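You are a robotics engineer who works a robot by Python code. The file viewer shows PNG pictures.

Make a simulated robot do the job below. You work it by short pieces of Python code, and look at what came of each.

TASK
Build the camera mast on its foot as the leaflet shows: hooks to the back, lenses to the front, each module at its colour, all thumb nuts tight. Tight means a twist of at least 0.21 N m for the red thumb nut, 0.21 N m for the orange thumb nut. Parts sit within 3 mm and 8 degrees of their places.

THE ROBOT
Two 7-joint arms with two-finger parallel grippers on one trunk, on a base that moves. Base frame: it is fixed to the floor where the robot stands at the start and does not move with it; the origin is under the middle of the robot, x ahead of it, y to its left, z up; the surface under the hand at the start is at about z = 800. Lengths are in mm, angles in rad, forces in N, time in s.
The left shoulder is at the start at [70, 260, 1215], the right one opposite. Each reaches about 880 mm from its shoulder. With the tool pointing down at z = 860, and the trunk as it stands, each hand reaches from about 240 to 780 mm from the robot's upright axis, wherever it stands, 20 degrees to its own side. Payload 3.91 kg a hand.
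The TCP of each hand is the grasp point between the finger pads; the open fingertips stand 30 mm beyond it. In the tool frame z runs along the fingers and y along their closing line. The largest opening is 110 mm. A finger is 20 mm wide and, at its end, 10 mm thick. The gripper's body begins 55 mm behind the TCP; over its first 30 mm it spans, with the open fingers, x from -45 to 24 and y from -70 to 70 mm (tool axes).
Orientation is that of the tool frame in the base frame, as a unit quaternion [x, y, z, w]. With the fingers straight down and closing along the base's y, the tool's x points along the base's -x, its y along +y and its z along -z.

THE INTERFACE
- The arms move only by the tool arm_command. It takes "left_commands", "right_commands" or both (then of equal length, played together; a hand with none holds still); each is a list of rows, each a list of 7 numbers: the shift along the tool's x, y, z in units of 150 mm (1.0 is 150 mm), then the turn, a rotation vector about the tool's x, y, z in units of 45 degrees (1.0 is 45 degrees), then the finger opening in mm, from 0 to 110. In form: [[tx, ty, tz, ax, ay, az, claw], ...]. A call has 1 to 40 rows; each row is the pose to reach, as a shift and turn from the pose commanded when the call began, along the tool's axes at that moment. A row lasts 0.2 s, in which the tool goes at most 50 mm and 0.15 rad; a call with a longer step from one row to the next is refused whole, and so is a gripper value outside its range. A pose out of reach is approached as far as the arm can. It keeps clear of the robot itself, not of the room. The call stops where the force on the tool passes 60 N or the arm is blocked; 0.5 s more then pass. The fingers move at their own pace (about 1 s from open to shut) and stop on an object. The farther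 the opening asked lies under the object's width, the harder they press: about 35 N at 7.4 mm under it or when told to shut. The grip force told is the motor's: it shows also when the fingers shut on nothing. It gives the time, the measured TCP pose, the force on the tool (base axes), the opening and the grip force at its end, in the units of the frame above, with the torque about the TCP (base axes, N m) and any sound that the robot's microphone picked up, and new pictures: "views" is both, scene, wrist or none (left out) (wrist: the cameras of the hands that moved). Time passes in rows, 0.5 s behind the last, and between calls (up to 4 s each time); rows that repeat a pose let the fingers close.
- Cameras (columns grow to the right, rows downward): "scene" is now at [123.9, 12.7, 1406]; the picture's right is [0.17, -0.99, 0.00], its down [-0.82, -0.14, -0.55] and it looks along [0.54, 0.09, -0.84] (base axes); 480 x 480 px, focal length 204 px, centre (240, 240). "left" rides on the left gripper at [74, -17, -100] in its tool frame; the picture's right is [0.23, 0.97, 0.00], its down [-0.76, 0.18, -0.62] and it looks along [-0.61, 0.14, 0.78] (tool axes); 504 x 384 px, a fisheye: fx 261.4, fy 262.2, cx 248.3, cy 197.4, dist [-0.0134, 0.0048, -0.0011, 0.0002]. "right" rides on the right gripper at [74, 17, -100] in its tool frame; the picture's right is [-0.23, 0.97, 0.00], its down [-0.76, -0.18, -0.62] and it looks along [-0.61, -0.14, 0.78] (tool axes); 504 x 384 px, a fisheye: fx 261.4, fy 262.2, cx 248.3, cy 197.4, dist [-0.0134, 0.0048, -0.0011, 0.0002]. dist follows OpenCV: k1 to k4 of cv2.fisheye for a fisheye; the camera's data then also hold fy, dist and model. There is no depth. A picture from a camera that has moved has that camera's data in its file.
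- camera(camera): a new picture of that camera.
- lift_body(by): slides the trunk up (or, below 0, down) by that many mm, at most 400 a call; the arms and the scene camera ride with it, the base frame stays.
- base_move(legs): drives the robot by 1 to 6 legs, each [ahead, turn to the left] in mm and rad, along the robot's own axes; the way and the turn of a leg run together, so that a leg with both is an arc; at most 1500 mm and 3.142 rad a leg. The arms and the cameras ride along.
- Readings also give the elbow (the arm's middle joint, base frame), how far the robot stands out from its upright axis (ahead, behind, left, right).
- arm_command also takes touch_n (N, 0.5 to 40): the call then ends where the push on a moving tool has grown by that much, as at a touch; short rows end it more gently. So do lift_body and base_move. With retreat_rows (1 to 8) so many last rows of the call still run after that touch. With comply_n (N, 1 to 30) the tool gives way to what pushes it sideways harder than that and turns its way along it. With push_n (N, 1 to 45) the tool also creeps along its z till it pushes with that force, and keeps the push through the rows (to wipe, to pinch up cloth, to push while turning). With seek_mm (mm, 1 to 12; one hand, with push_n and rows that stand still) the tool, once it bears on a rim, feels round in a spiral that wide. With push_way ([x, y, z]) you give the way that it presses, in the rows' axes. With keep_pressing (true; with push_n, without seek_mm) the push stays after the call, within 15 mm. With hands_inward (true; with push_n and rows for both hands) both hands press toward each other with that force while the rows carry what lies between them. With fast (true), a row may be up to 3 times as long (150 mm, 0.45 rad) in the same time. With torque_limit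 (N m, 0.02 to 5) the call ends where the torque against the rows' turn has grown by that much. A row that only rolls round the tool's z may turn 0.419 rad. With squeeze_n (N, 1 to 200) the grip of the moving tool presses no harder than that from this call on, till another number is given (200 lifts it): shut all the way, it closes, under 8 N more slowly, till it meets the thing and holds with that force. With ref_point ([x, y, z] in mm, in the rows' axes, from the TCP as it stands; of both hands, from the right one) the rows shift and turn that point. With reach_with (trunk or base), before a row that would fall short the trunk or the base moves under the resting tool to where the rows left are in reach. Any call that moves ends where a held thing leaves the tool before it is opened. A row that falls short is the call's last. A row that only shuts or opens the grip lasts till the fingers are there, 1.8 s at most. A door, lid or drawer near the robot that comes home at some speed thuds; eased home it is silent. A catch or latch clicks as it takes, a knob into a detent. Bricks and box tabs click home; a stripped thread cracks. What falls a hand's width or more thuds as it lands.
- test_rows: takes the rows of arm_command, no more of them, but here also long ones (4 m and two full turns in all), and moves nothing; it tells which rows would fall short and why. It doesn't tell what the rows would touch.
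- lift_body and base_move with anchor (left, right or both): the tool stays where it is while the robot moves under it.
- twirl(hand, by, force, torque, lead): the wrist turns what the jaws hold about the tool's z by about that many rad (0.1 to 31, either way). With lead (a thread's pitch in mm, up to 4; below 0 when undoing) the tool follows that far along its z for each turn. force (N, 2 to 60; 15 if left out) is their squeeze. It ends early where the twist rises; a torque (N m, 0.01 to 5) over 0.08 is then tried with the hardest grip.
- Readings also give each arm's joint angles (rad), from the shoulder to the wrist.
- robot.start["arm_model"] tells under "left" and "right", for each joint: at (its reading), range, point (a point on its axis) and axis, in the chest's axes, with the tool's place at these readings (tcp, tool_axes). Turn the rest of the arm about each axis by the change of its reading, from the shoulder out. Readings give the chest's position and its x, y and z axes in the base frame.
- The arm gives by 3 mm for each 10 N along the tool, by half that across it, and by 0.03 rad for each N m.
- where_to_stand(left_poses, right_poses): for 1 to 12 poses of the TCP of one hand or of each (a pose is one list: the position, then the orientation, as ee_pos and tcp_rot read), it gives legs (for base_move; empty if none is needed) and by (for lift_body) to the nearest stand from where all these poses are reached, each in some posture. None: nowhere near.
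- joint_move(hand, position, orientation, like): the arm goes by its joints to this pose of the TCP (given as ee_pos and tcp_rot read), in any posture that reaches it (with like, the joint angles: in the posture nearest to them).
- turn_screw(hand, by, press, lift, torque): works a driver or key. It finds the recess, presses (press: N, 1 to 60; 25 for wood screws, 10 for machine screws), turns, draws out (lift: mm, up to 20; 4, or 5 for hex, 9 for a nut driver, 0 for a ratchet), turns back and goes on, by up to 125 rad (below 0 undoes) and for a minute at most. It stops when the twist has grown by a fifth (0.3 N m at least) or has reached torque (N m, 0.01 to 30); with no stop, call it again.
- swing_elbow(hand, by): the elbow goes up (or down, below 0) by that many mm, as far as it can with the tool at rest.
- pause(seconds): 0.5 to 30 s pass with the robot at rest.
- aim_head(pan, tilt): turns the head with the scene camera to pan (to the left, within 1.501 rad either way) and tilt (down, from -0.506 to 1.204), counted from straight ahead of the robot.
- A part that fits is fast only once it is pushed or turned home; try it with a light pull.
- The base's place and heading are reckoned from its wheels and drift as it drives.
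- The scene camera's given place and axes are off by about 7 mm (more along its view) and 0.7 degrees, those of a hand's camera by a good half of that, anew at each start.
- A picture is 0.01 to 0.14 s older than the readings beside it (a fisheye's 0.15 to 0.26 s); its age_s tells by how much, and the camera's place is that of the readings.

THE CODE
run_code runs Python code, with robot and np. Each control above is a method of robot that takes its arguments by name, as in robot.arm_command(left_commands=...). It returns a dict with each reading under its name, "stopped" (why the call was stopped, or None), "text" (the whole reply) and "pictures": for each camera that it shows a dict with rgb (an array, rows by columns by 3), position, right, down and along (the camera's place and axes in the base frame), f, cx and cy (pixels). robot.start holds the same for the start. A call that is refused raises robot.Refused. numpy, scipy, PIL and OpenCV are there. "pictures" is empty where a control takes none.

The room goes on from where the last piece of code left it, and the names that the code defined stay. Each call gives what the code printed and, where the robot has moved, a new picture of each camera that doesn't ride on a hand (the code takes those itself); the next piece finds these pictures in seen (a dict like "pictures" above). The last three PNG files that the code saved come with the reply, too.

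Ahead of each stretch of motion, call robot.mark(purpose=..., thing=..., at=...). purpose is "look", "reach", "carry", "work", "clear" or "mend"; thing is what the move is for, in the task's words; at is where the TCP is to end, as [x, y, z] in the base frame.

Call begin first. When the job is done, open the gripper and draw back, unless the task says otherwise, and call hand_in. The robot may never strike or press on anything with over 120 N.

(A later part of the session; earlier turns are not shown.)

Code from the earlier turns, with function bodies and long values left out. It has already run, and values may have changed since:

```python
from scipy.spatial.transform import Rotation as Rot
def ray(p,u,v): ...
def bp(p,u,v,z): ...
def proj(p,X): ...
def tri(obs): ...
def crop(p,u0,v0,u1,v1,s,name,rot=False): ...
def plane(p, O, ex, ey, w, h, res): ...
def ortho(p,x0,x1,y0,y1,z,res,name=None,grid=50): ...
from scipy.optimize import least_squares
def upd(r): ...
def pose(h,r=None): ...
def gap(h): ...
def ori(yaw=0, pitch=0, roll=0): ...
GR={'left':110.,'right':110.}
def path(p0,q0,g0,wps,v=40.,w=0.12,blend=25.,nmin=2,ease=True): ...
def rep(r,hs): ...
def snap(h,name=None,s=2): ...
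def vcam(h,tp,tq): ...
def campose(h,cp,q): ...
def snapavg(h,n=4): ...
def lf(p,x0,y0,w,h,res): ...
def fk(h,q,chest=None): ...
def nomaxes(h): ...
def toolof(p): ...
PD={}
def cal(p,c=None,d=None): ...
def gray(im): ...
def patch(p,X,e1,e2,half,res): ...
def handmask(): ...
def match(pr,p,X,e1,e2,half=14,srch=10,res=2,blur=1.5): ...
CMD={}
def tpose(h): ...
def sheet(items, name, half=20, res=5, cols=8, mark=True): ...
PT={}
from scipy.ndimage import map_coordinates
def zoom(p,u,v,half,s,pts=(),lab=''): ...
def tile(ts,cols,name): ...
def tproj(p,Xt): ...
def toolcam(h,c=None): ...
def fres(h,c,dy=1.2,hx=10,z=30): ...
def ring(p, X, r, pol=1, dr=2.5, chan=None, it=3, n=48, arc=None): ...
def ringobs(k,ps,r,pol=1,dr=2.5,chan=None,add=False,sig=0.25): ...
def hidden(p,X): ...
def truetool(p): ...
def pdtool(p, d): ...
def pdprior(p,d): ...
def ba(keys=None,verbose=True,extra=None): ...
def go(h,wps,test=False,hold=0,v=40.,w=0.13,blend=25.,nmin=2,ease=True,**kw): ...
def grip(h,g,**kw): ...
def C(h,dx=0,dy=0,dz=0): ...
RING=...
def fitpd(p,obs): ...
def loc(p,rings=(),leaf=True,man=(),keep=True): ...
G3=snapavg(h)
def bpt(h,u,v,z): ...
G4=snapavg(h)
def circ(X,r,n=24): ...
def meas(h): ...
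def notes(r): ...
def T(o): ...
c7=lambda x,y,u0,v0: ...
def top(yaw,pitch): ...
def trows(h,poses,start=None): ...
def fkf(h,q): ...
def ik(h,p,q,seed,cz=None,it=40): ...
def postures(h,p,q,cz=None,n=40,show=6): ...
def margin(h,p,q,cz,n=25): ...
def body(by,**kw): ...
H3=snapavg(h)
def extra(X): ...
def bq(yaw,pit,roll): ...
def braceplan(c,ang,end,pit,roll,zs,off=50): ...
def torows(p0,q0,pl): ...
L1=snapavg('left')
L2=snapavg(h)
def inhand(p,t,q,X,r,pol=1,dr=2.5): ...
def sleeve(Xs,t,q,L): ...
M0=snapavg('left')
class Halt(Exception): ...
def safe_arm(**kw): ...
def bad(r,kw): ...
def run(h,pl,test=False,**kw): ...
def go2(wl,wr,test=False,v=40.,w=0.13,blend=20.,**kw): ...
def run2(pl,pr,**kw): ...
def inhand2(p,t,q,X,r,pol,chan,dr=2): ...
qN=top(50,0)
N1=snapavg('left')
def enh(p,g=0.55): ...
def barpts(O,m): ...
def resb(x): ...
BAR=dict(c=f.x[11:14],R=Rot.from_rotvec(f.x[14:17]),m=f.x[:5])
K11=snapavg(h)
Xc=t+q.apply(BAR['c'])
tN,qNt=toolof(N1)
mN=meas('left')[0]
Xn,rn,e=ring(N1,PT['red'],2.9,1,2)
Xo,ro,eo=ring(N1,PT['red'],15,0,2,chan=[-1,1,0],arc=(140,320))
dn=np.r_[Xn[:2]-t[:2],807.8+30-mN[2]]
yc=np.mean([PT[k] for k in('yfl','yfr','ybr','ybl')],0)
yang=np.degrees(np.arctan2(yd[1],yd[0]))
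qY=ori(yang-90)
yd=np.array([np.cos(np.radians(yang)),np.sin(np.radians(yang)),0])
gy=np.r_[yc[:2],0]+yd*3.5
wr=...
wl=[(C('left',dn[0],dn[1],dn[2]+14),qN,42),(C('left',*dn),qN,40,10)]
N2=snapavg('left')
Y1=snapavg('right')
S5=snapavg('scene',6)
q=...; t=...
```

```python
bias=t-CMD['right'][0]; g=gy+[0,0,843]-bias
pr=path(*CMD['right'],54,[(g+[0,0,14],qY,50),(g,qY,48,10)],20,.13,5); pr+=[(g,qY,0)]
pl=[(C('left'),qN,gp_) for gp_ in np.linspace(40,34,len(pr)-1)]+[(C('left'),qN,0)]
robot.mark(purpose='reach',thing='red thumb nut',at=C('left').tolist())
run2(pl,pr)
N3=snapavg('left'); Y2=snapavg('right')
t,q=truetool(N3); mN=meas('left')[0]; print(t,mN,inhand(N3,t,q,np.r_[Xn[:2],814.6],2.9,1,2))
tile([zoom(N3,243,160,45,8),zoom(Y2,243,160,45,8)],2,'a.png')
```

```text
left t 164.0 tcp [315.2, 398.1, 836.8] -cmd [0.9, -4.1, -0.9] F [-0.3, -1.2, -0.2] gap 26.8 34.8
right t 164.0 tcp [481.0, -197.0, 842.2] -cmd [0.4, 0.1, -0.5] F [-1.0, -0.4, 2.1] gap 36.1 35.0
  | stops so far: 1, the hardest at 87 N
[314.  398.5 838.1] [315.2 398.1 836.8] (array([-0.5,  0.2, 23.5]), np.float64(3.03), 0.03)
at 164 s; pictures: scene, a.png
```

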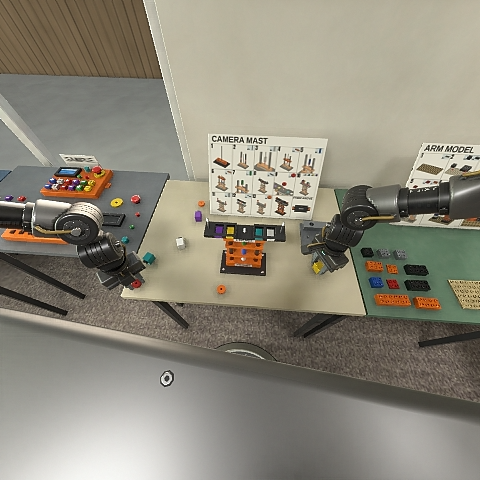

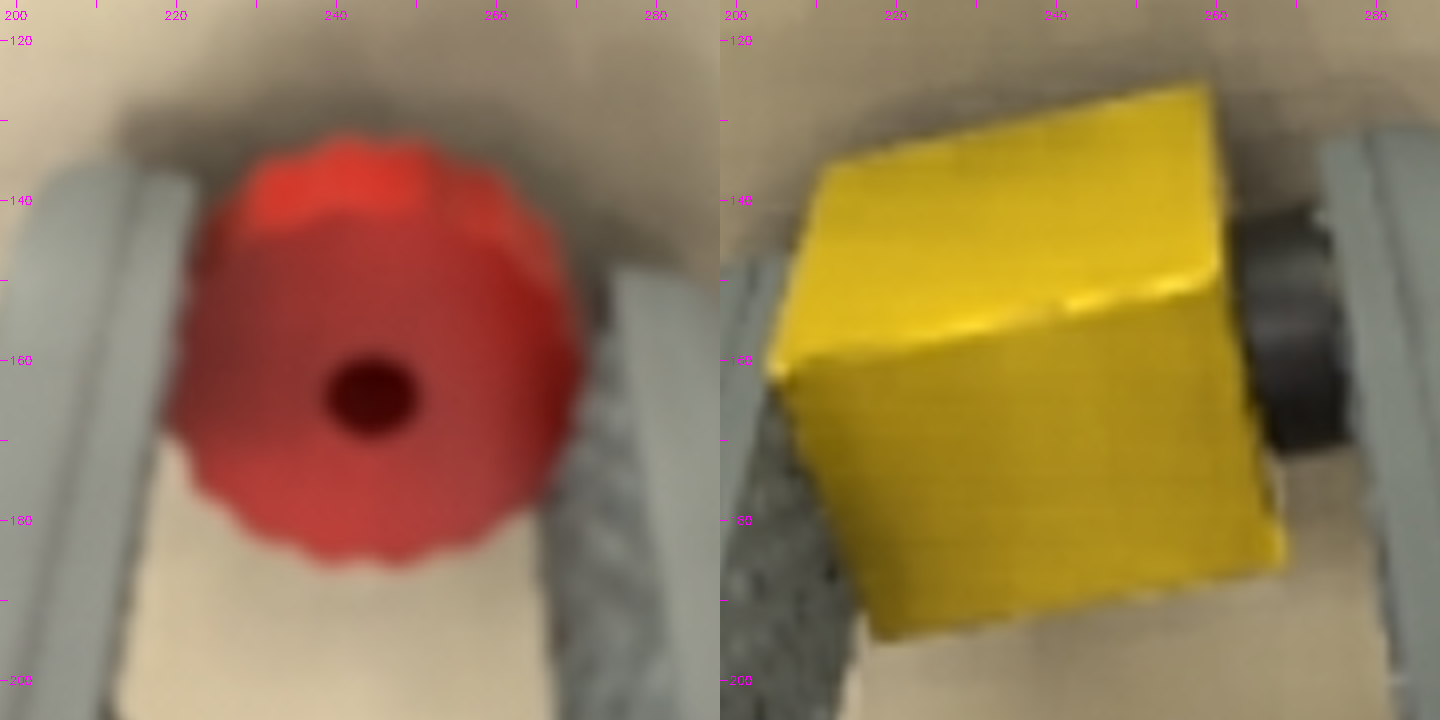

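```python
h='left'; NUT=dict(top=np.array([0,0.2,22.8]),bot=np.array([0,0.2,37.4]))
RING.pop('red',None)
qN2=Rot.from_rotvec([-0.001,-0.004,0])*top(5.5,0)
hv=PT['rodtop']+[-1,2.5,37.4+5]
wp=[(C(h,0,0,40),qN,0,25),((360,240,1060),top(25,0)),((425,85,1075),qN2),(hv+[0,0,8],qN2,0,25),(hv,qN2,0,10)]
robot.mark(purpose='carry',thing='red thumb nut',at=(hv-[0,0,6]).tolist())
go(h,wp,blend=15)
N4=snapavg(h); crop(enh(N4,0.75),0,0,504,260,3,'a.png')
t,q=loc(N4,['scrBR','scrBL'],leaf=False,keep=False); print(t+q.apply(NUT['bot'])-PT['rodtop'])
def barmodel(c,ang,z=None):
    a=np.radians(ang); s=np.array([-np.sin(a),np.cos(a),0]); w=np.array([np.cos(a),np.sin(a),0])
    return {n:[np.array(c)+(s0+i*12.3)*s+j*15.35*w+[0,0,7.5] for i,j in((1,1),(1,-1),(-1,-1),(-1,1))] for n,s0 in(('purple',72),('yellow',40),('teal',-40),('white',-72))}
bm=barmodel(PT['bar'],5.5)
tile([zoom(enh(N4,.7),245,140,130,5,proj(cal(N4),np.vstack(list(bm.values()))))],1,'b.png')
```

```text
left t 167.9 rows 17 tcp [458.3, 58.9, 1050.8] -cmd [2.0, -4.4, -1.3] [-0.0006, 0.0031, -0.0011] F [0.5, 0.6, -0.4] T [0.01, 0.0, -0.02] gap 26.8 gf 35.1 J [2.012, 0.106, -2.033, 1.918, -1.04, 0.278, 0.307]
  | stops so far: 1, the hardest at 87 N
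loc 66 2 med 0.23 {'scrBR': 0.2, 'scrBL': 0.2} true [ 457.9   58.6 1053.2] true-read [ 0.7  0.1 -0.5] true-cmd [ 1.5 -4.8  1.1] [0.0001, 0.0005, 0.0003]
[ 0.7 -2.5  6.1]
at 168 s; pictures: scene, a.png, b.png
```

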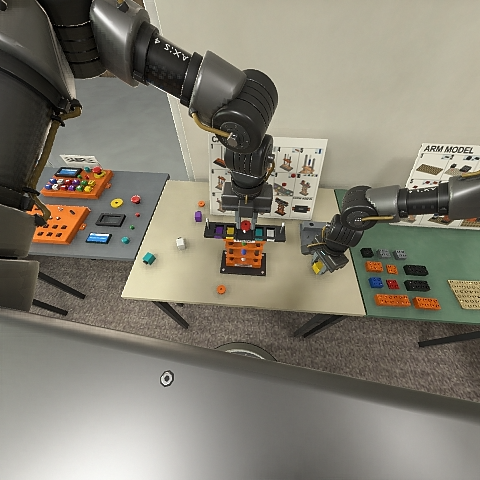

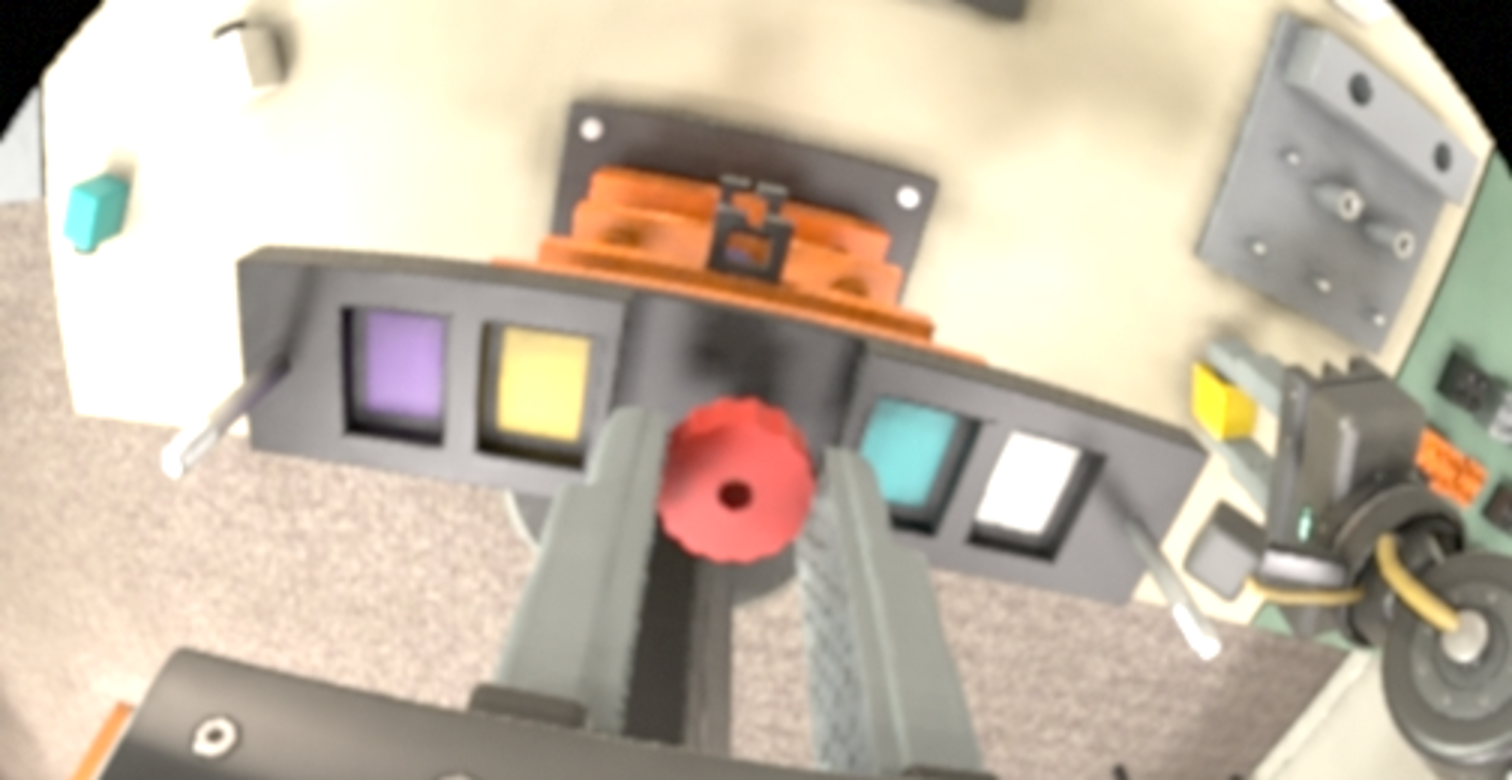

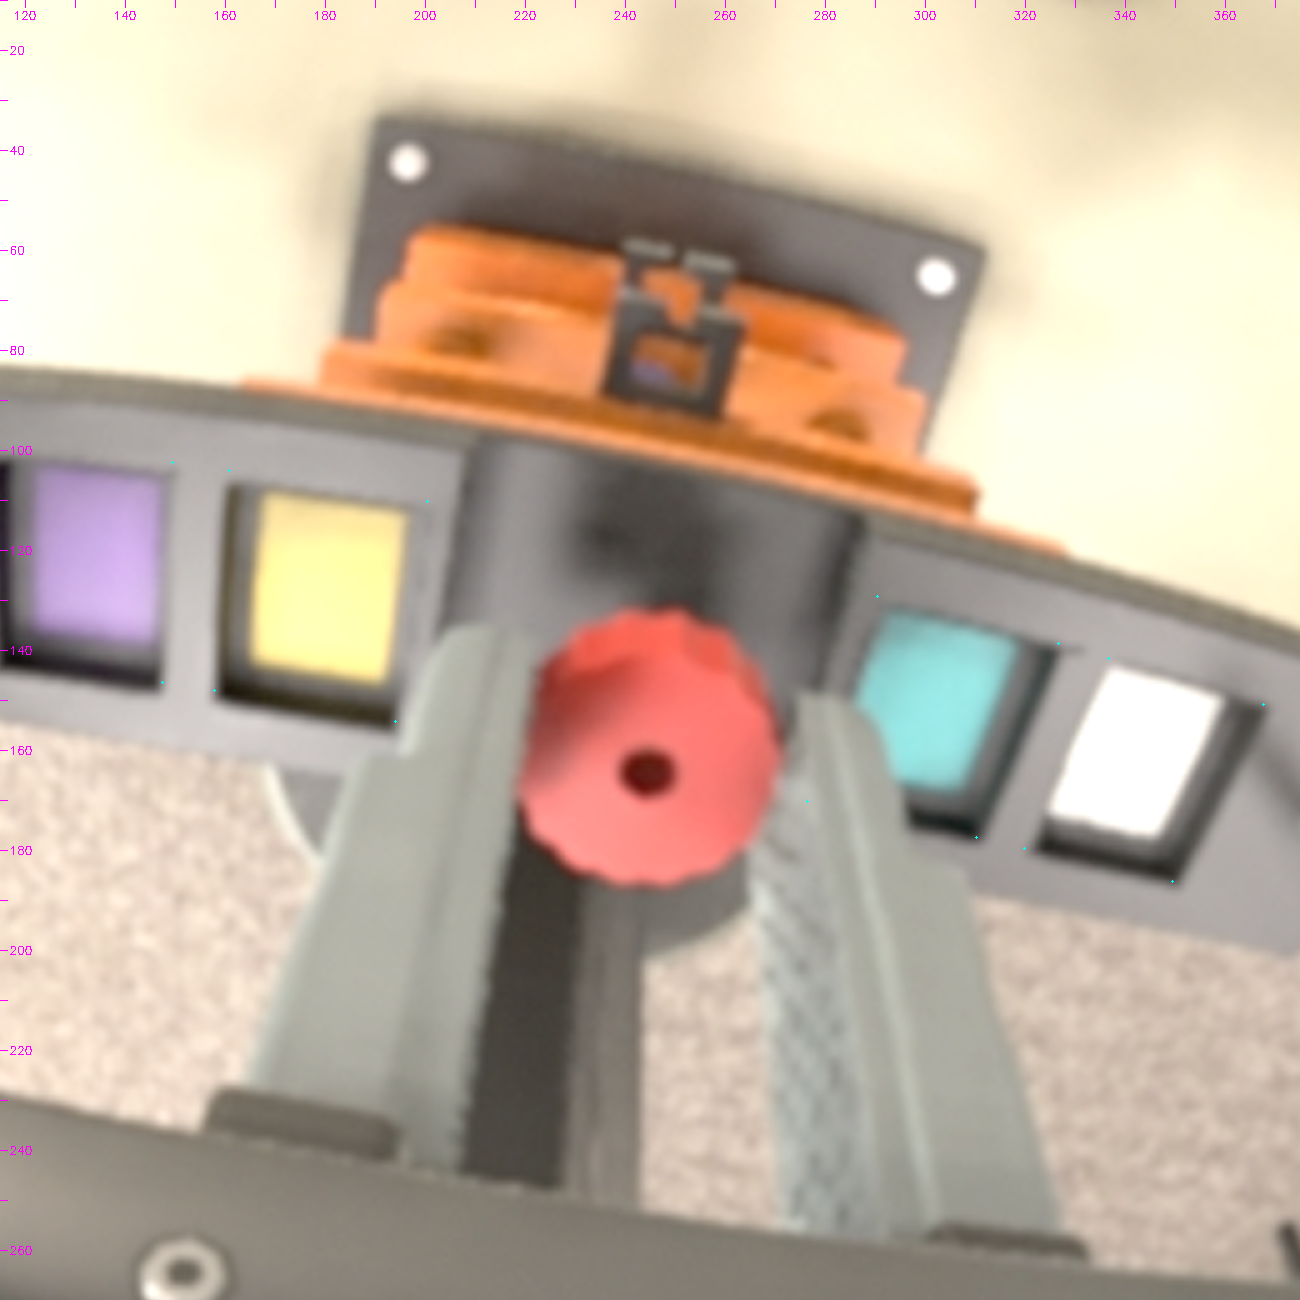

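```python
def edgefit(cam,im,segf,x0,sig,rng=4.,it=4,mask=None,step=2.0,show=None):
    # segf(x)-> list of (A,B) 3D segments; returns params, sd, n, med residual
    x=np.array(x0,float); sig=np.array(sig,float); imf=im.astype(np.float32)
    def samp(x,fr): 
        S=np.array(segf(x)); A=S[fr[:,0].astype(int),0]; B=S[fr[:,0].astype(int),1]; return A+(B-A)*fr[:,1:2],B-A
    S=np.array(segf(x)); fr=np.array([(i,f) for i,(A,B) in enumerate(S) for f in np.linspace(.15,.85,max(3,int(np.linalg.norm(B-A)/step)))])
    for k in range(it):
        X,D=samp(x,fr); u=proj(cam,X); d=proj(cam,X+D*0.01)-u; d/=np.linalg.norm(d,axis=1,keepdims=True); n=np.stack([-d[:,1],d[:,0]],1)
        R_=rng if k==0 else max(rng/2,2); o=np.arange(-R_,R_+.01,.2); V=0
        for tt in(-1,0,1):
            Q=u[:,None]+o[None,:,None]*n[:,None]+tt*d[:,None]
            V=V+np.stack([map_coordinates(imf[...,c],[Q[...,1],Q[...,0]],order=3,mode='nearest',prefilter=False) for c in range(3)],-1)/3
        G=np.linalg.norm(np.gradient(V,axis=1),axis=-1)/.2; j=G.argmax(1); gm=G.max(1)
        ok=(j>1)&(j<len(o)-2)&(gm>3)&(u[:,1]>2)&(u[:,0]>2)&(u[:,0]<501)
        if mask is not None: ok&=mask(X,u)
        wt=np.clip(G-.7*gm[:,None],0,None)*(np.abs(o[None]-o[j][:,None])<1.5); off=(wt*o).sum(1)/np.maximum(wt.sum(1),1e-9); tgt=u+off[:,None]*n
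        def res(y):
            e=((proj(cam,samp(y,fr)[0])-tgt)*n).sum(1)[ok]/0.6; return np.r_[np.sign(e)*np.sqrt(np.log1p(e**2)),(y-x0)/sig]
        f=least_squares(res,x,x_scale=sig); x=f.x
    e=((proj(cam,samp(x,fr)[0])-tgt)*n).sum(1)[ok]
    if show is not None: show.extend([tgt[ok],proj(cam,samp(x,fr)[0])[ok]])
    return x,np.sqrt(np.diag(np.linalg.inv(f.jac.T@f.jac))),int(ok.sum()),round(float(np.median(np.abs(e))),2)
def vismask(p,extra=None):
    t,q=truetool(p); c=cal(p); g=p['gap']/2
    def m(X,u):
        o=q.inv().apply(c['position']-t); Xt=q.inv().apply(X-t); s=np.linspace(.15,.985,120)
        Q=o+(Xt-o)[:,None]*s[None,:,None]; ay=np.abs(Q[...,1]); th=np.where(Q[...,2]>8,14,22)
        hid=((np.abs(Q[...,0])<12)&(ay>g-.5)&(ay<g+th)&(Q[...,2]<32)&(Q[...,2]>-60))|((Q[...,0]<27)&(Q[...,2]<-52)&(ay<75))
        if extra is not None: hid|=extra(Q)
        return ~hid.any(1)
    return m
POCK=dict(purple=72,yellow=40,teal=-40,white=-72)
def barsegs(x,names=POCK,outer=True):
    Rr=Rot.from_rotvec([x[4],x[5],0])*Rot.from_euler('z',x[3]); S=[]   # local: x ahead, y left, z up; origin on the rim plane
    for n in names:
        c=[(j*15.35,POCK[n]+i*12.3,0) for i,j in((1,1),(1,-1),(-1,-1),(-1,1))]; S+=[(c[i],c[(i+1)%4]) for i in range(4)]
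    if outer:
        for sg in(1,-1): S+=[((24,sg*26,0),(24,sg*110,0)),((-24,sg*26,0),(-24,sg*110,0))]
    return Rr.apply(np.array(S).reshape(-1,3)).reshape(-1,2,3)+x[:3]
t,q=loc(N4,['scrBR','scrBL','tb1','tb2','sp1','sp2'],leaf=False,keep=False); print(t+q.apply(NUT['bot'])-PT['rodtop'])
nutm=lambda Q:(np.hypot(Q[...,0],Q[...,1])<16)&(Q[...,2]>21)&(Q[...,2]<39)
sh=[]
xb,sd,n,me=edgefit(cal(N4),N4['rgb'],barsegs,[457.4,61,1003.2,np.radians(5.5),0,0],[1.5,1.5,1.5,.02,.006,.006],mask=vismask(N4,nutm),show=sh)
print(np.round(xb,3).tolist(),np.round(sd,3).tolist(),n,me)
tile([zoom(enh(N4,.7),225,140,150,4,sh[1])],1,'b.png')
```

```text
loc 66 5 med 0.17 {'scrBR': 0.2, 'scrBL': 0.2, 'tb1': 0.2, 'tb2': 0.1, 'sp2': 0.1} true [ 458.    58.3 1052.6] true-read [ 0.9 -0.2 -1.1] true-cmd [ 1.7 -5.   0.5] [0.0017, 0.0019, -0.0007]
[ 0.8 -2.7  5.5]
[456.54, 60.489, 1003.951, 0.106, 0.004, -0.027] [0.066, 0.095, 0.119, 0.001, 0.002, 0.003] 296 0.21
at 168 s; pictures: b.png
```

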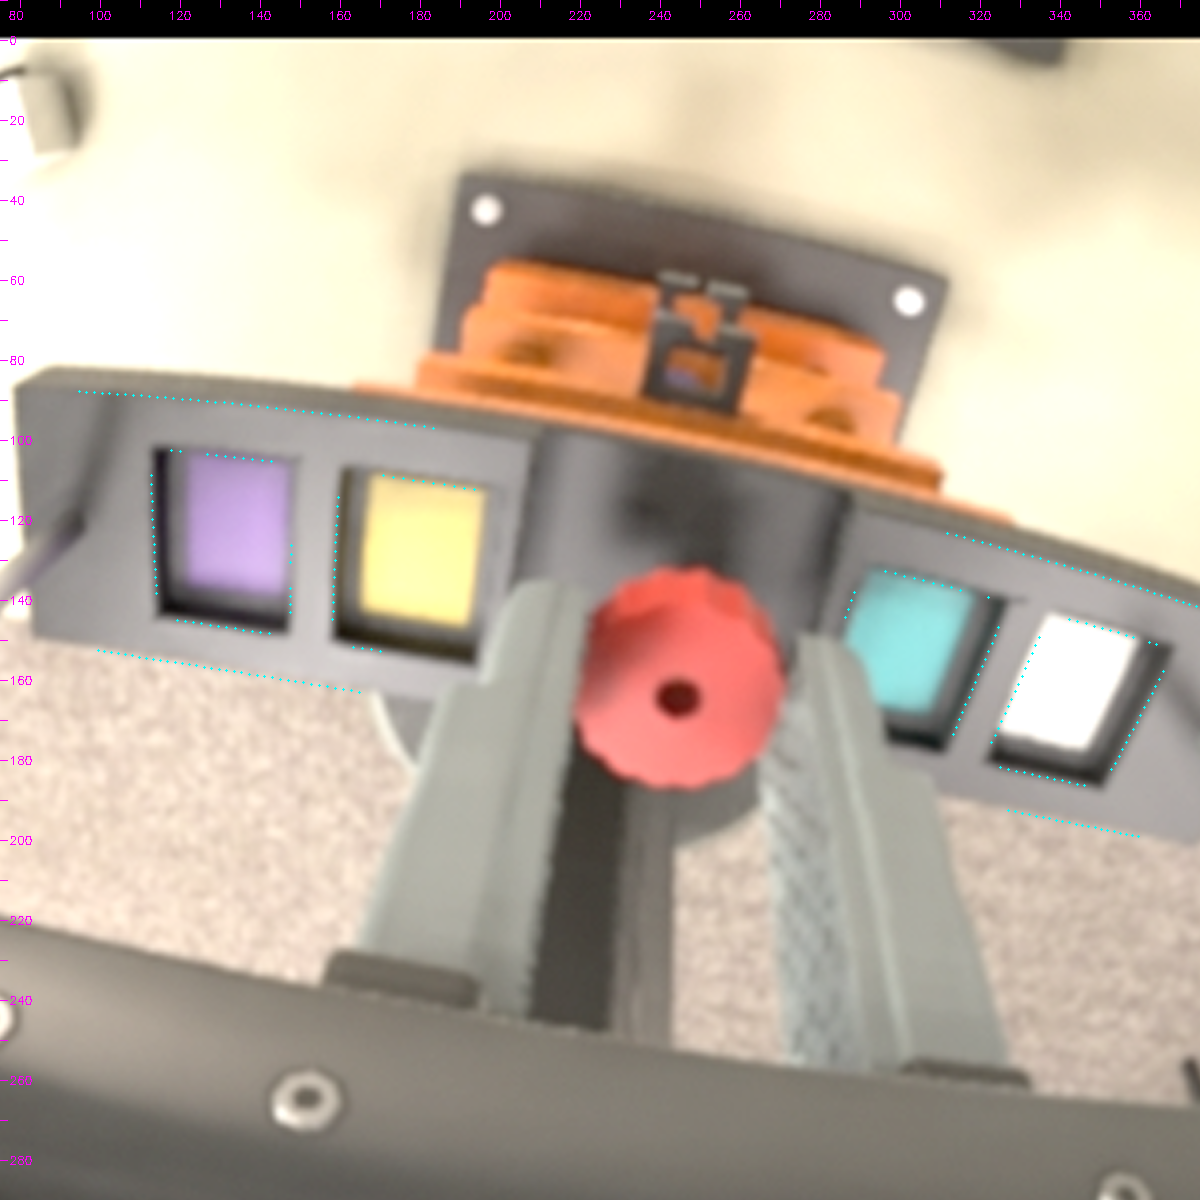

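```python
go(h,[(C(h,-1.0,2.6,-2.5),None)],nmin=2)
N5=snapavg(h); t,q=loc(N5,['scrBR','scrBL','tb1','tb2','sp1','sp2'],leaf=False,keep=False)
xb,sd,n,me=edgefit(cal(N5),N5['rgb'],barsegs,[457,61,1003.5,np.radians(5.8),0,0],[1.5,1.5,1.5,.02,.006,.003],mask=vismask(N5,nutm)); print(np.round(xb,3).tolist(),n,me)
e=t+q.apply(NUT['bot'])-PT['rodtop']; print(e)
if np.hypot(*e[:2])>2: raise Halt('off')
z0=CMD[h][0][2]; s=-0.7*(e+[0.3,0.1,0])
r=go(h,[(C(h,s[0],s[1],-1.5),None,0,1.5),(C(h,s[0],s[1],-20),None,0,2)],blend=0.5,ease=False,touch_n=4)
print('sank',z0-CMD[h][0][2])
N6=snapavg(h); t,q=loc(N6,['scrBR','scrBL','tb1','tb2','sp1','sp2'],leaf=False,keep=False); print(t+q.apply(NUT['bot'])-PT['rodtop'],inhand(N6,t,q,t+q.apply(NUT['top']),2.9,1,2))
tile([zoom(N6,243,160,45,8)],1,'a.png')
```

```text
left t 168.6 rows 3 tcp [456.9, 62.0, 1047.9] -cmd [1.6, -4.0, -1.8] [0.0001, 0.0029, -0.0004] F [0.1, -0.8, -0.6] T [-0.02, 0.02, 0.01] gap 26.8 gf 35.1 J [2.007, 0.113, -2.037, 1.927, -1.04, 0.269, 0.309]
  | stops so far: 1, the hardest at 87 N
loc 67 6 med 0.11 {'scrBR': 0.3, 'scrBL': 0.0, 'tb1': 0.1, 'tb2': 0.2, 'sp1': 0.2, 'sp2': 0.0} true [ 457.    60.8 1049. ] true-read [ 0.6 -1.3  0.1] true-cmd [ 1.6 -5.2 -0.7] [-0.0039, -0.0001, -0.0001]
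[456.025, 61.499, 1002.367, 0.104, -0.001, -0.013] 294 0.31
[-0.2 -0.5  1.8]
left t 169.8 rows 11 tcp [456.6, 62.6, 1046.1] -cmd [1.3, -3.6, -0.9] [-0.0003, 0.0029, -0.0014] F [0.5, -0.8, -0.8] T [0.02, 0.0, 0.01] gap 26.8 gf 34.7 J [2.002, 0.113, -2.039, 1.929, -1.038, 0.262, 0.309]
  | stops so far: 1, the hardest at 87 N
  | stopped in row 4 (left hand): the force on the tool changed by as much as was asked; the commanded pose now lies on the row's line, as far along as the tool got
sank 2.656378526438175
loc 68 6 med 0.22 {'scrBR': 0.3, 'scrBL': 0.4, 'tb1': 0.3, 'tb2': 0.2, 'sp1': 0.1, 'sp2': 0.0} true [ 456.3   61.7 1046.7] true-read [ 1.1 -0.8 -1.2] true-cmd [ 1.  -4.4 -0.3] [-0.0005, 0.0006, -0.0002]
[-0.9  0.7 -0.4] (array([-0.1,  0.1, 22.8]), np.float64(3.0), 0.04)
at 170 s; pictures: scene, a.png
```

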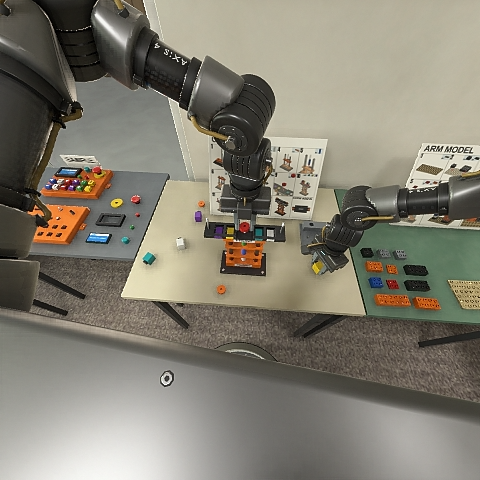

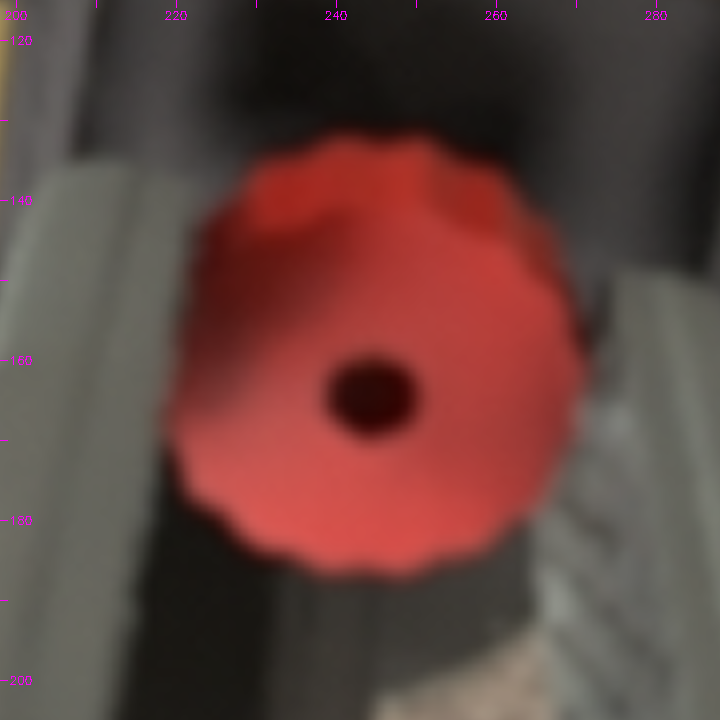

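```python
robot.mark(purpose='work',thing='red thumb nut',at=C(h,0,0,-13).tolist())
z0=CMD[h][0].copy(); p_,q_=CMD[h]
r=run(h,[(p_,q_,0)]*2,push_n=6,seek_mm=2)
print(CMD[h][0]-z0)
N7=snapavg(h); t,q=loc(N7,['scrBR','scrBL','tb1','tb2','sp1','sp2'],leaf=False,keep=False); print(t+q.apply(NUT['bot'])-PT['rodtop'],inhand(N7,t,q,t+q.apply(NUT['top']),2.9,1,2))
print([l for l in r['text'].split('\n') if 'allow' in l])
```

```text
left t 175.7 rows 2 tcp [457.0, 61.5, 1037.1] -cmd [1.0, -1.0, -0.9] [0.0012, 0.0118, 0.0033] F [-2.2, 1.1, 2.7] T [0.07, 0.13, 0.03] gap 26.8 gf 35.0 J [1.977, 0.108, -2.04, 1.911, -1.044, 0.255, 0.3]
  | the left tool went since the first touch: [0.3, -0.1, 0.0]
  | stops so far: 1, the hardest at 87 N
  | stopped in row 2 (left hand): it sank and bears again, or is held from two sides; the commanded pose is now the measured one
[ 0.7 -3.6 -9. ]
loc 69 6 med 0.14 {'scrBR': 0.2, 'scrBL': 0.1, 'tb1': 0.1, 'tb2': 0.2, 'sp1': 0.3, 'sp2': 0.1} true [ 456.8   61.  1037.1] true-read [ 0.6 -0.  -0.2] true-cmd [ 0.8 -1.6 -0.9] [0.001, 0.01, 0.0033]
[ -0.7  -0.  -10. ] (array([-0.1,  0.1, 22.8]), np.float64(2.98), 0.06)
["left joints allow a turn about the tool's z of: [3.491, -2.793]"]
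at 176 s; pictures: scene
```

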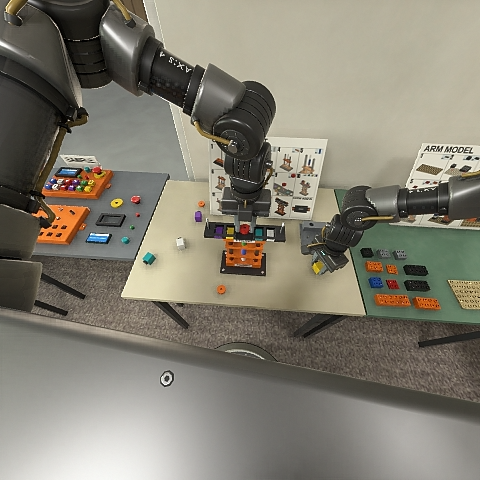

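```python
CMD[h]=meas(h); p_,q_=CMD[h]; z0=p_[2]
qv=top(5.5,0); tl=(qv.inv()*q_).as_rotvec(); print(np.round(tl,4).tolist())
pl=[(p_,q_*Rot.from_rotvec([0,0,a_]),0) for a_ in np.linspace(0.375,3.0,8)]
r=run(h,pl,push_n=4,torque_limit=0.15)
CMD[h]=meas(h)
N8=snapavg(h); crop(enh(N8,.8),0,0,504,260,3,'a.png')
t,q=loc(N8,['scrFR','scrFL','or1'],leaf=False,keep=False); print(t+q.apply(NUT['bot'])-PT['rodtop'],inhand(N8,t,q,t+q.apply(NUT['top']),2.9,0,2))
xb,sd,n,me=edgefit(cal(N8),N8['rgb'],barsegs,[457,61,1003.5,np.radians(5.8),0,0],[1.5,1.5,1.5,.02,.006,.003],mask=vismask(N8,nutm)); print(np.round(xb,3).tolist(),n,me)
```

```text
[0.001, -0.0077, -0.0034]
left t 177.8 rows 8 tcp [458.7, 61.7, 1036.1] -cmd [0.0, 0.0, 0.0] [0.0025, -0.0008, 0.0] F [-1.2, 0.4, 3.4] T [-0.09, -0.09, 0.04] gap 26.8 gf 35.0 J [2.108, 0.026, -2.25, 1.927, -0.789, 0.307, -2.641]
  | stops so far: 1, the hardest at 87 N
loc 70 3 med 0.45 {'scrFR': 0.9, 'scrFL': 0.3, 'or1': 0.5} true [ 458.6   61.1 1037.8] true-read [ 0.2 -0.1 -0.4] true-cmd [-0.  -0.7  1.7] [0.0003, -0.0001, 0.0381]
[ 0.9  0.5 -9.4] (array([-0.3,  0.2, 22.8]), np.float64(2.99), 0.05)
[457.6, 61.141, 1004.025, 0.093, -0.006, 0.004] 259 0.36
at 178 s; pictures: scene, a.png
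```

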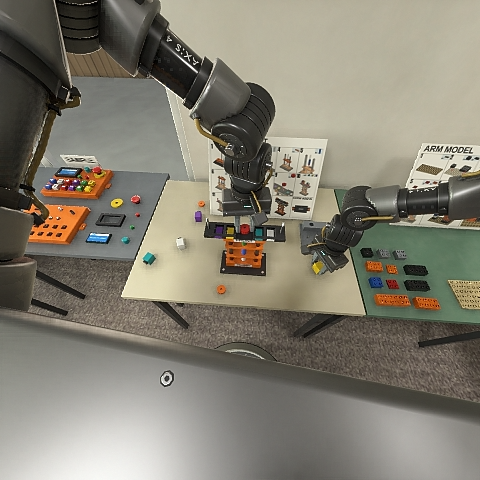

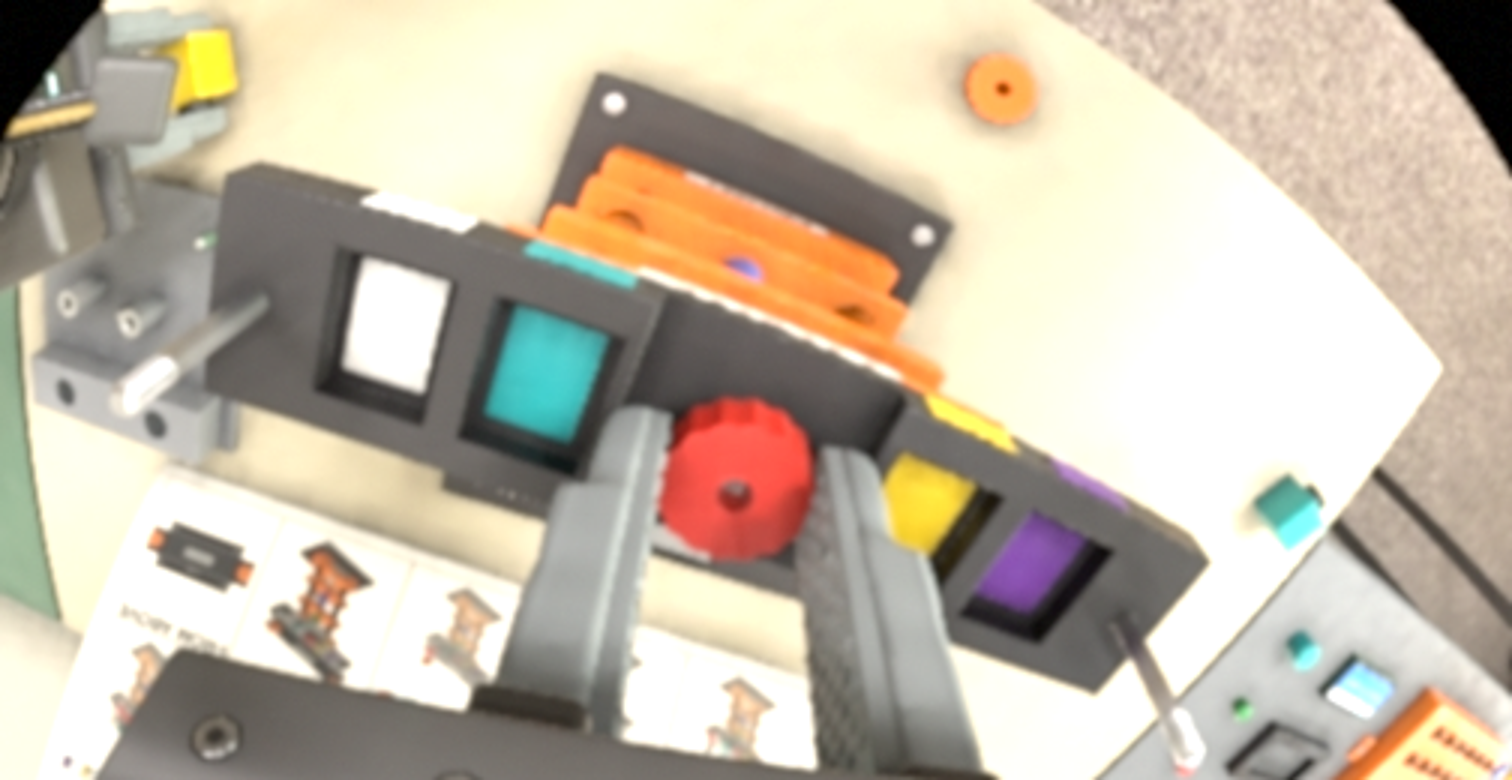

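```python
def twirl(h,by,**kw):
    r=upd(robot.twirl(hand=h,by=by,**kw)); CMD[h]=meas(h); GR[h]=r[h+'_finger_gap']
    print(h,'t',r['t'],'tcp',np.round(CMD[h][0],1).tolist(),'z',np.round(CMD[h][1].apply([0,0,1]),3).tolist(),'x',np.round(CMD[h][1].apply([1,0,0]),2).tolist(),'F',r[h+'_contact_force'],'T',r[h+'_torque'],'gap',r[h+'_finger_gap'],'J',r[h+'_joint angles']); notes(r); return r
r=twirl(h,12.5,force=15,torque=0.27,lead=0.6)
N9=snapavg(h); crop(enh(N9,.8),0,0,504,260,3,'a.png')
```

```text
left t 244.7 tcp [458.7, 60.7, 1034.2] z [-0.004, 0.004, -1.0] x [0.87, -0.49, -0.01] F [0.2, -0.5, 0.5] T [-0.01, 0.03, -0.03] gap 42.9 J [1.941, 0.119, -1.995, 1.902, -1.103, 0.234, -0.328]
  | stops so far: 1, the hardest at 87 N
  | fingers rolled: 12.497
  | strokes: 8
at 245 s; pictures: scene, a.png
```

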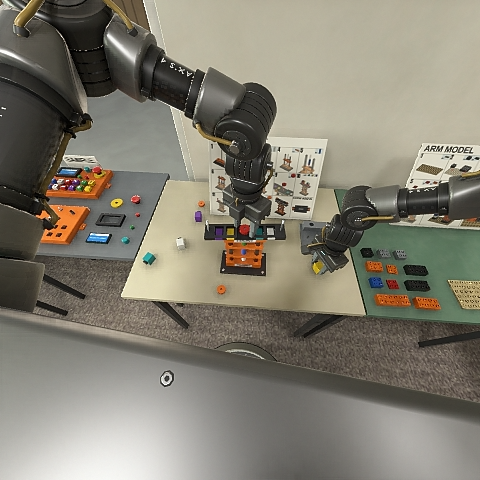

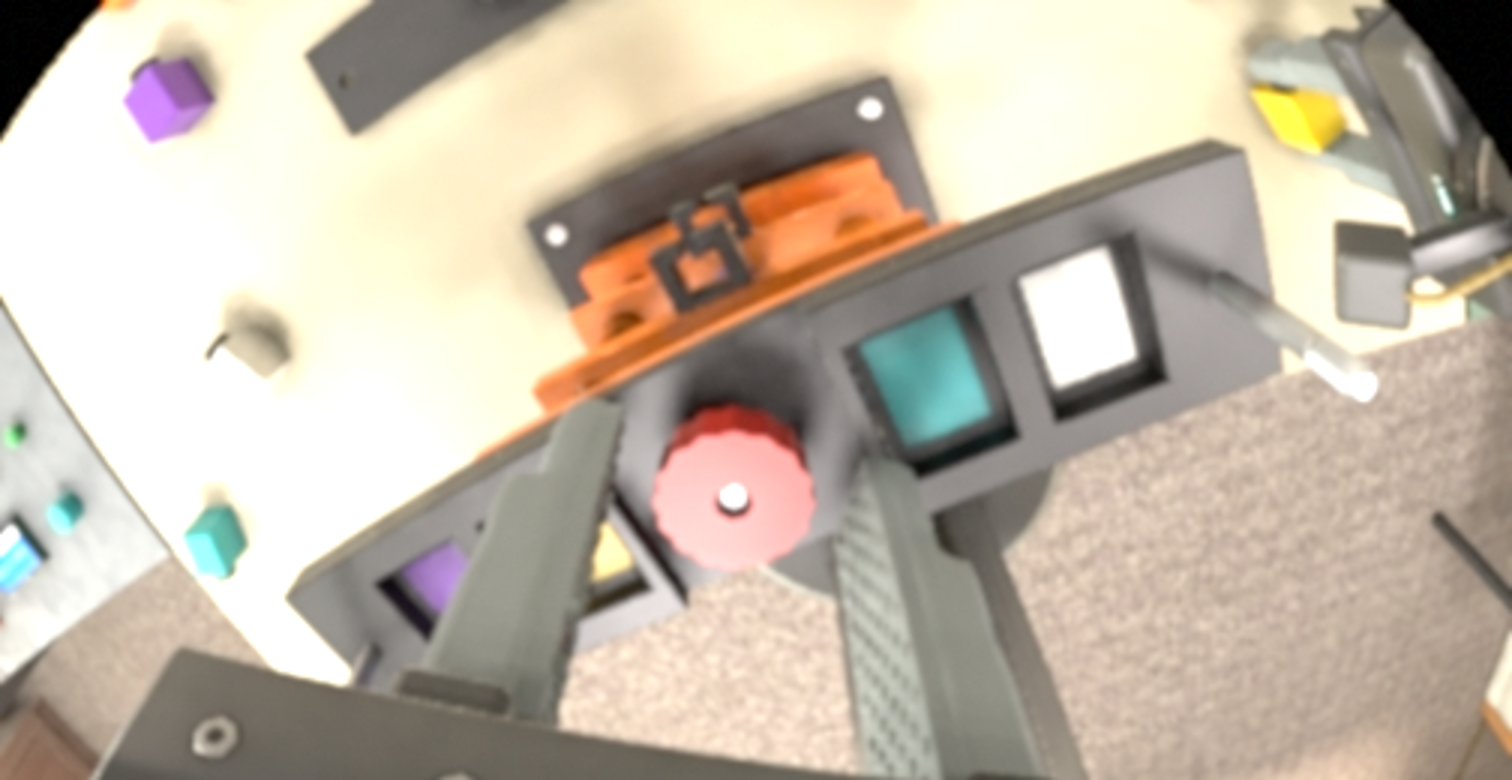

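```python
t,q=loc(N9,['scrBR','scrBL','covL'],leaf=False,keep=False)
xb,sd,n,me=edgefit(cal(N9),N9['rgb'],barsegs,[457,61,1003.5,np.radians(5.8),0,0],[1.5,1.5,1.5,.02,.006,.003],mask=vismask(N9,nutm)); print(np.round(xb,3).tolist(),n,me,'tip z',t[2]-30)
for z in(1010,1012,1014): print(z,ring(N9,[457.4,60.8,z],13.7,0,1.5,chan=[1,-1,0],arc=(60,240)))
tile([zoom(N9,243,160,35,10,proj(cal(N9),circ(PT['rodtop'],2,12)))],1,'a.png')
print(bp(cal(N9),244,165,1009.7))
```

```text
loc 71 3 med 0.32 {'scrBR': 0.3, 'scrBL': 0.0, 'covL': 1.0} true [ 458.    60.4 1034.8] true-read [ 0.7 -0.3 -0.9] true-cmd [-0.7 -0.3  0.6] [-0.0019, -0.0016, -0.0008]
[459.312, 60.184, 1004.477, 0.093, 0.005, 0.001] 109 0.61 tip z 1004.7995606674126
1010 (array([ 455.2,   61.7, 1010. ]), np.float64(14.412358259118905), 0.11951949490974112)
1012 (array([ 456.4,   61.2, 1012. ]), np.float64(14.208203524315799), 0.13413035997047995)
1014 (array([ 457.6,   60.8, 1014. ]), np.float64(13.965905239801602), 0.13123645375397874)
[ 456.4   61.1 1009.7]
at 245 s; pictures: a.png
```

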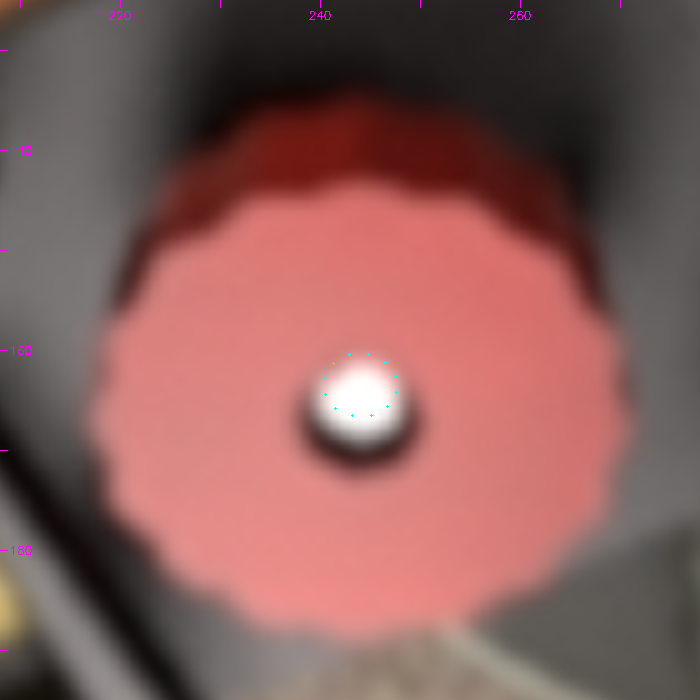

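```python
go(h,[(C(h,-0.4,0.3,1.0),None,40)],nmin=1,ease=False)
r=twirl(h,20,force=15,torque=0.27,lead=0.1)
N10=snapavg(h); crop(enh(N10,.8),0,0,504,260,3,'a.png'); tile([zoom(N10,243,160,35,10)],1,'b.png')
```

```text
left t 245.6 rows 1 tcp [457.8, 61.0, 1035.4] -cmd [-0.5, -0.1, 0.2] [-0.0009, 0.0003, 0.0001] F [-0.3, -1.0, -0.5] T [-0.02, -0.04, 0.01] gap 40.1 gf 0.1 J [1.943, 0.12, -1.993, 1.904, -1.103, 0.236, -0.328]
  | stops so far: 1, the hardest at 87 N
left t 301.2 tcp [458.2, 61.3, 1033.5] z [-0.002, 0.011, -1.0] x [0.53, -0.85, -0.01] F [-0.2, -0.2, -1.0] T [-0.04, 0.01, -0.02] gap 41.6 J [1.735, 0.166, -1.695, 1.866, -1.442, 0.131, -0.887]
  | stops so far: 1, the hardest at 87 N
  | fingers rolled: 9.861
  | strokes: 8
  | stopped: the twist at the wrist rose to the torque asked for
at 301 s; pictures: scene, a.png, b.png
```

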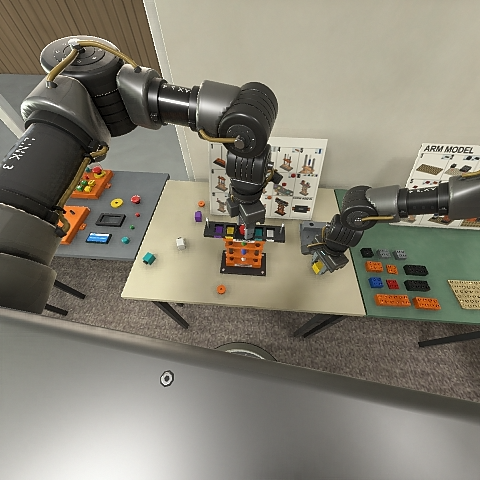

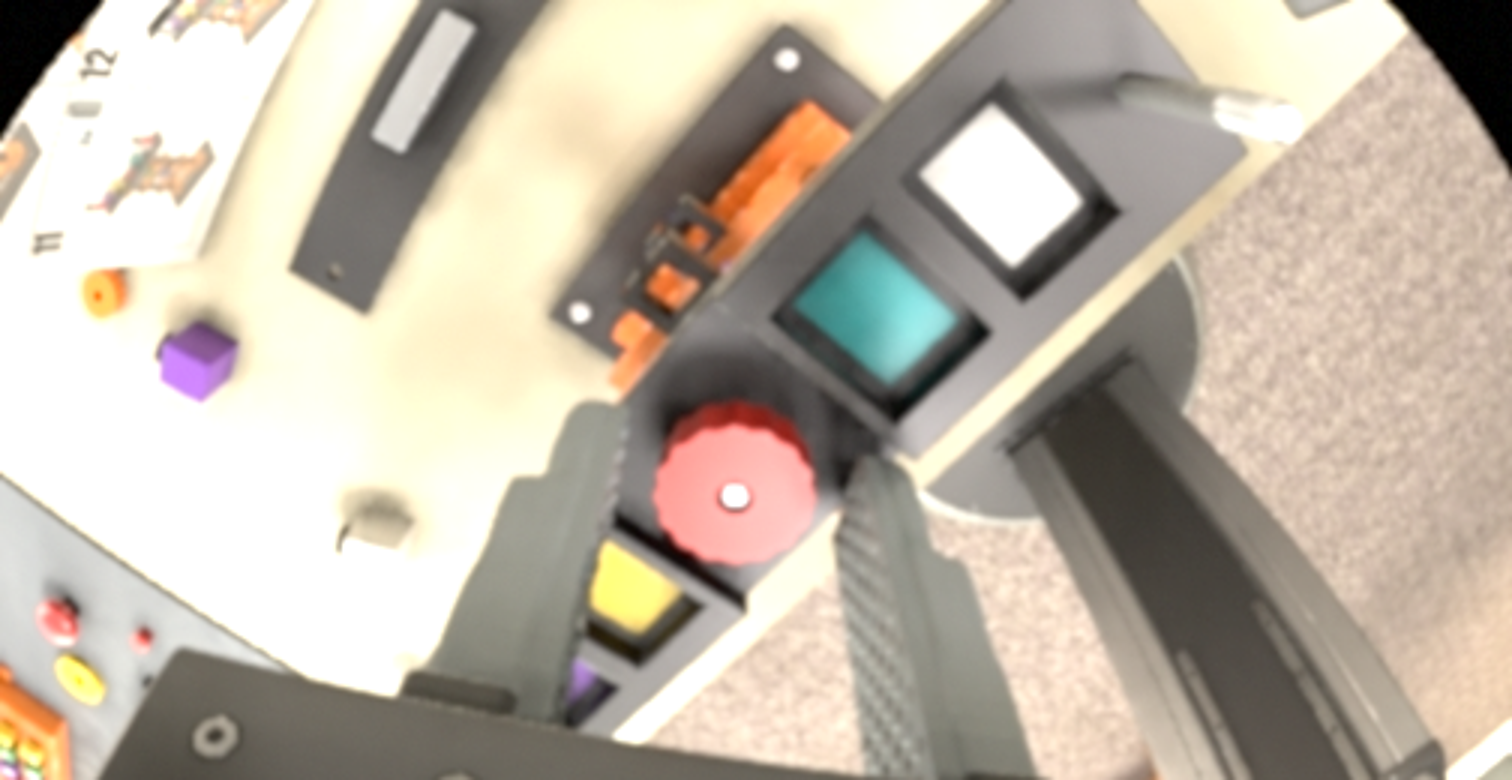

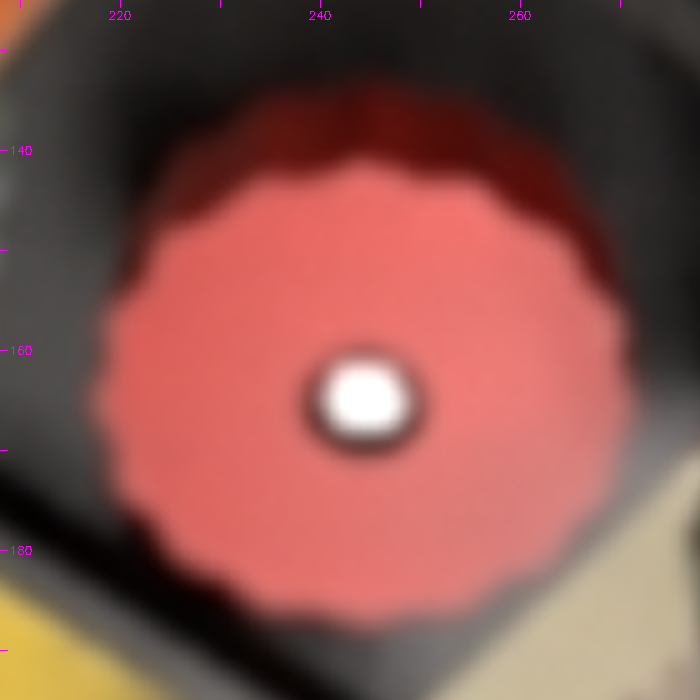

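```python
ims=[]
for n,c_,ps in(('teal',[408,392,831.7],(L1,L2,H3)),('white',[482,305,831.7],(L1,G4,H3)),('purple',[628,275,831.7],(M0,G3,H3))):
    for p in ps: ims.append(ortho(cal(p),c_[0]-40,c_[0]+40,c_[1]-40,c_[1]+40,831.7,5,None,20))
tile(ims,3,'a.png')
```

```text
at 301 s; pictures: a.png
```

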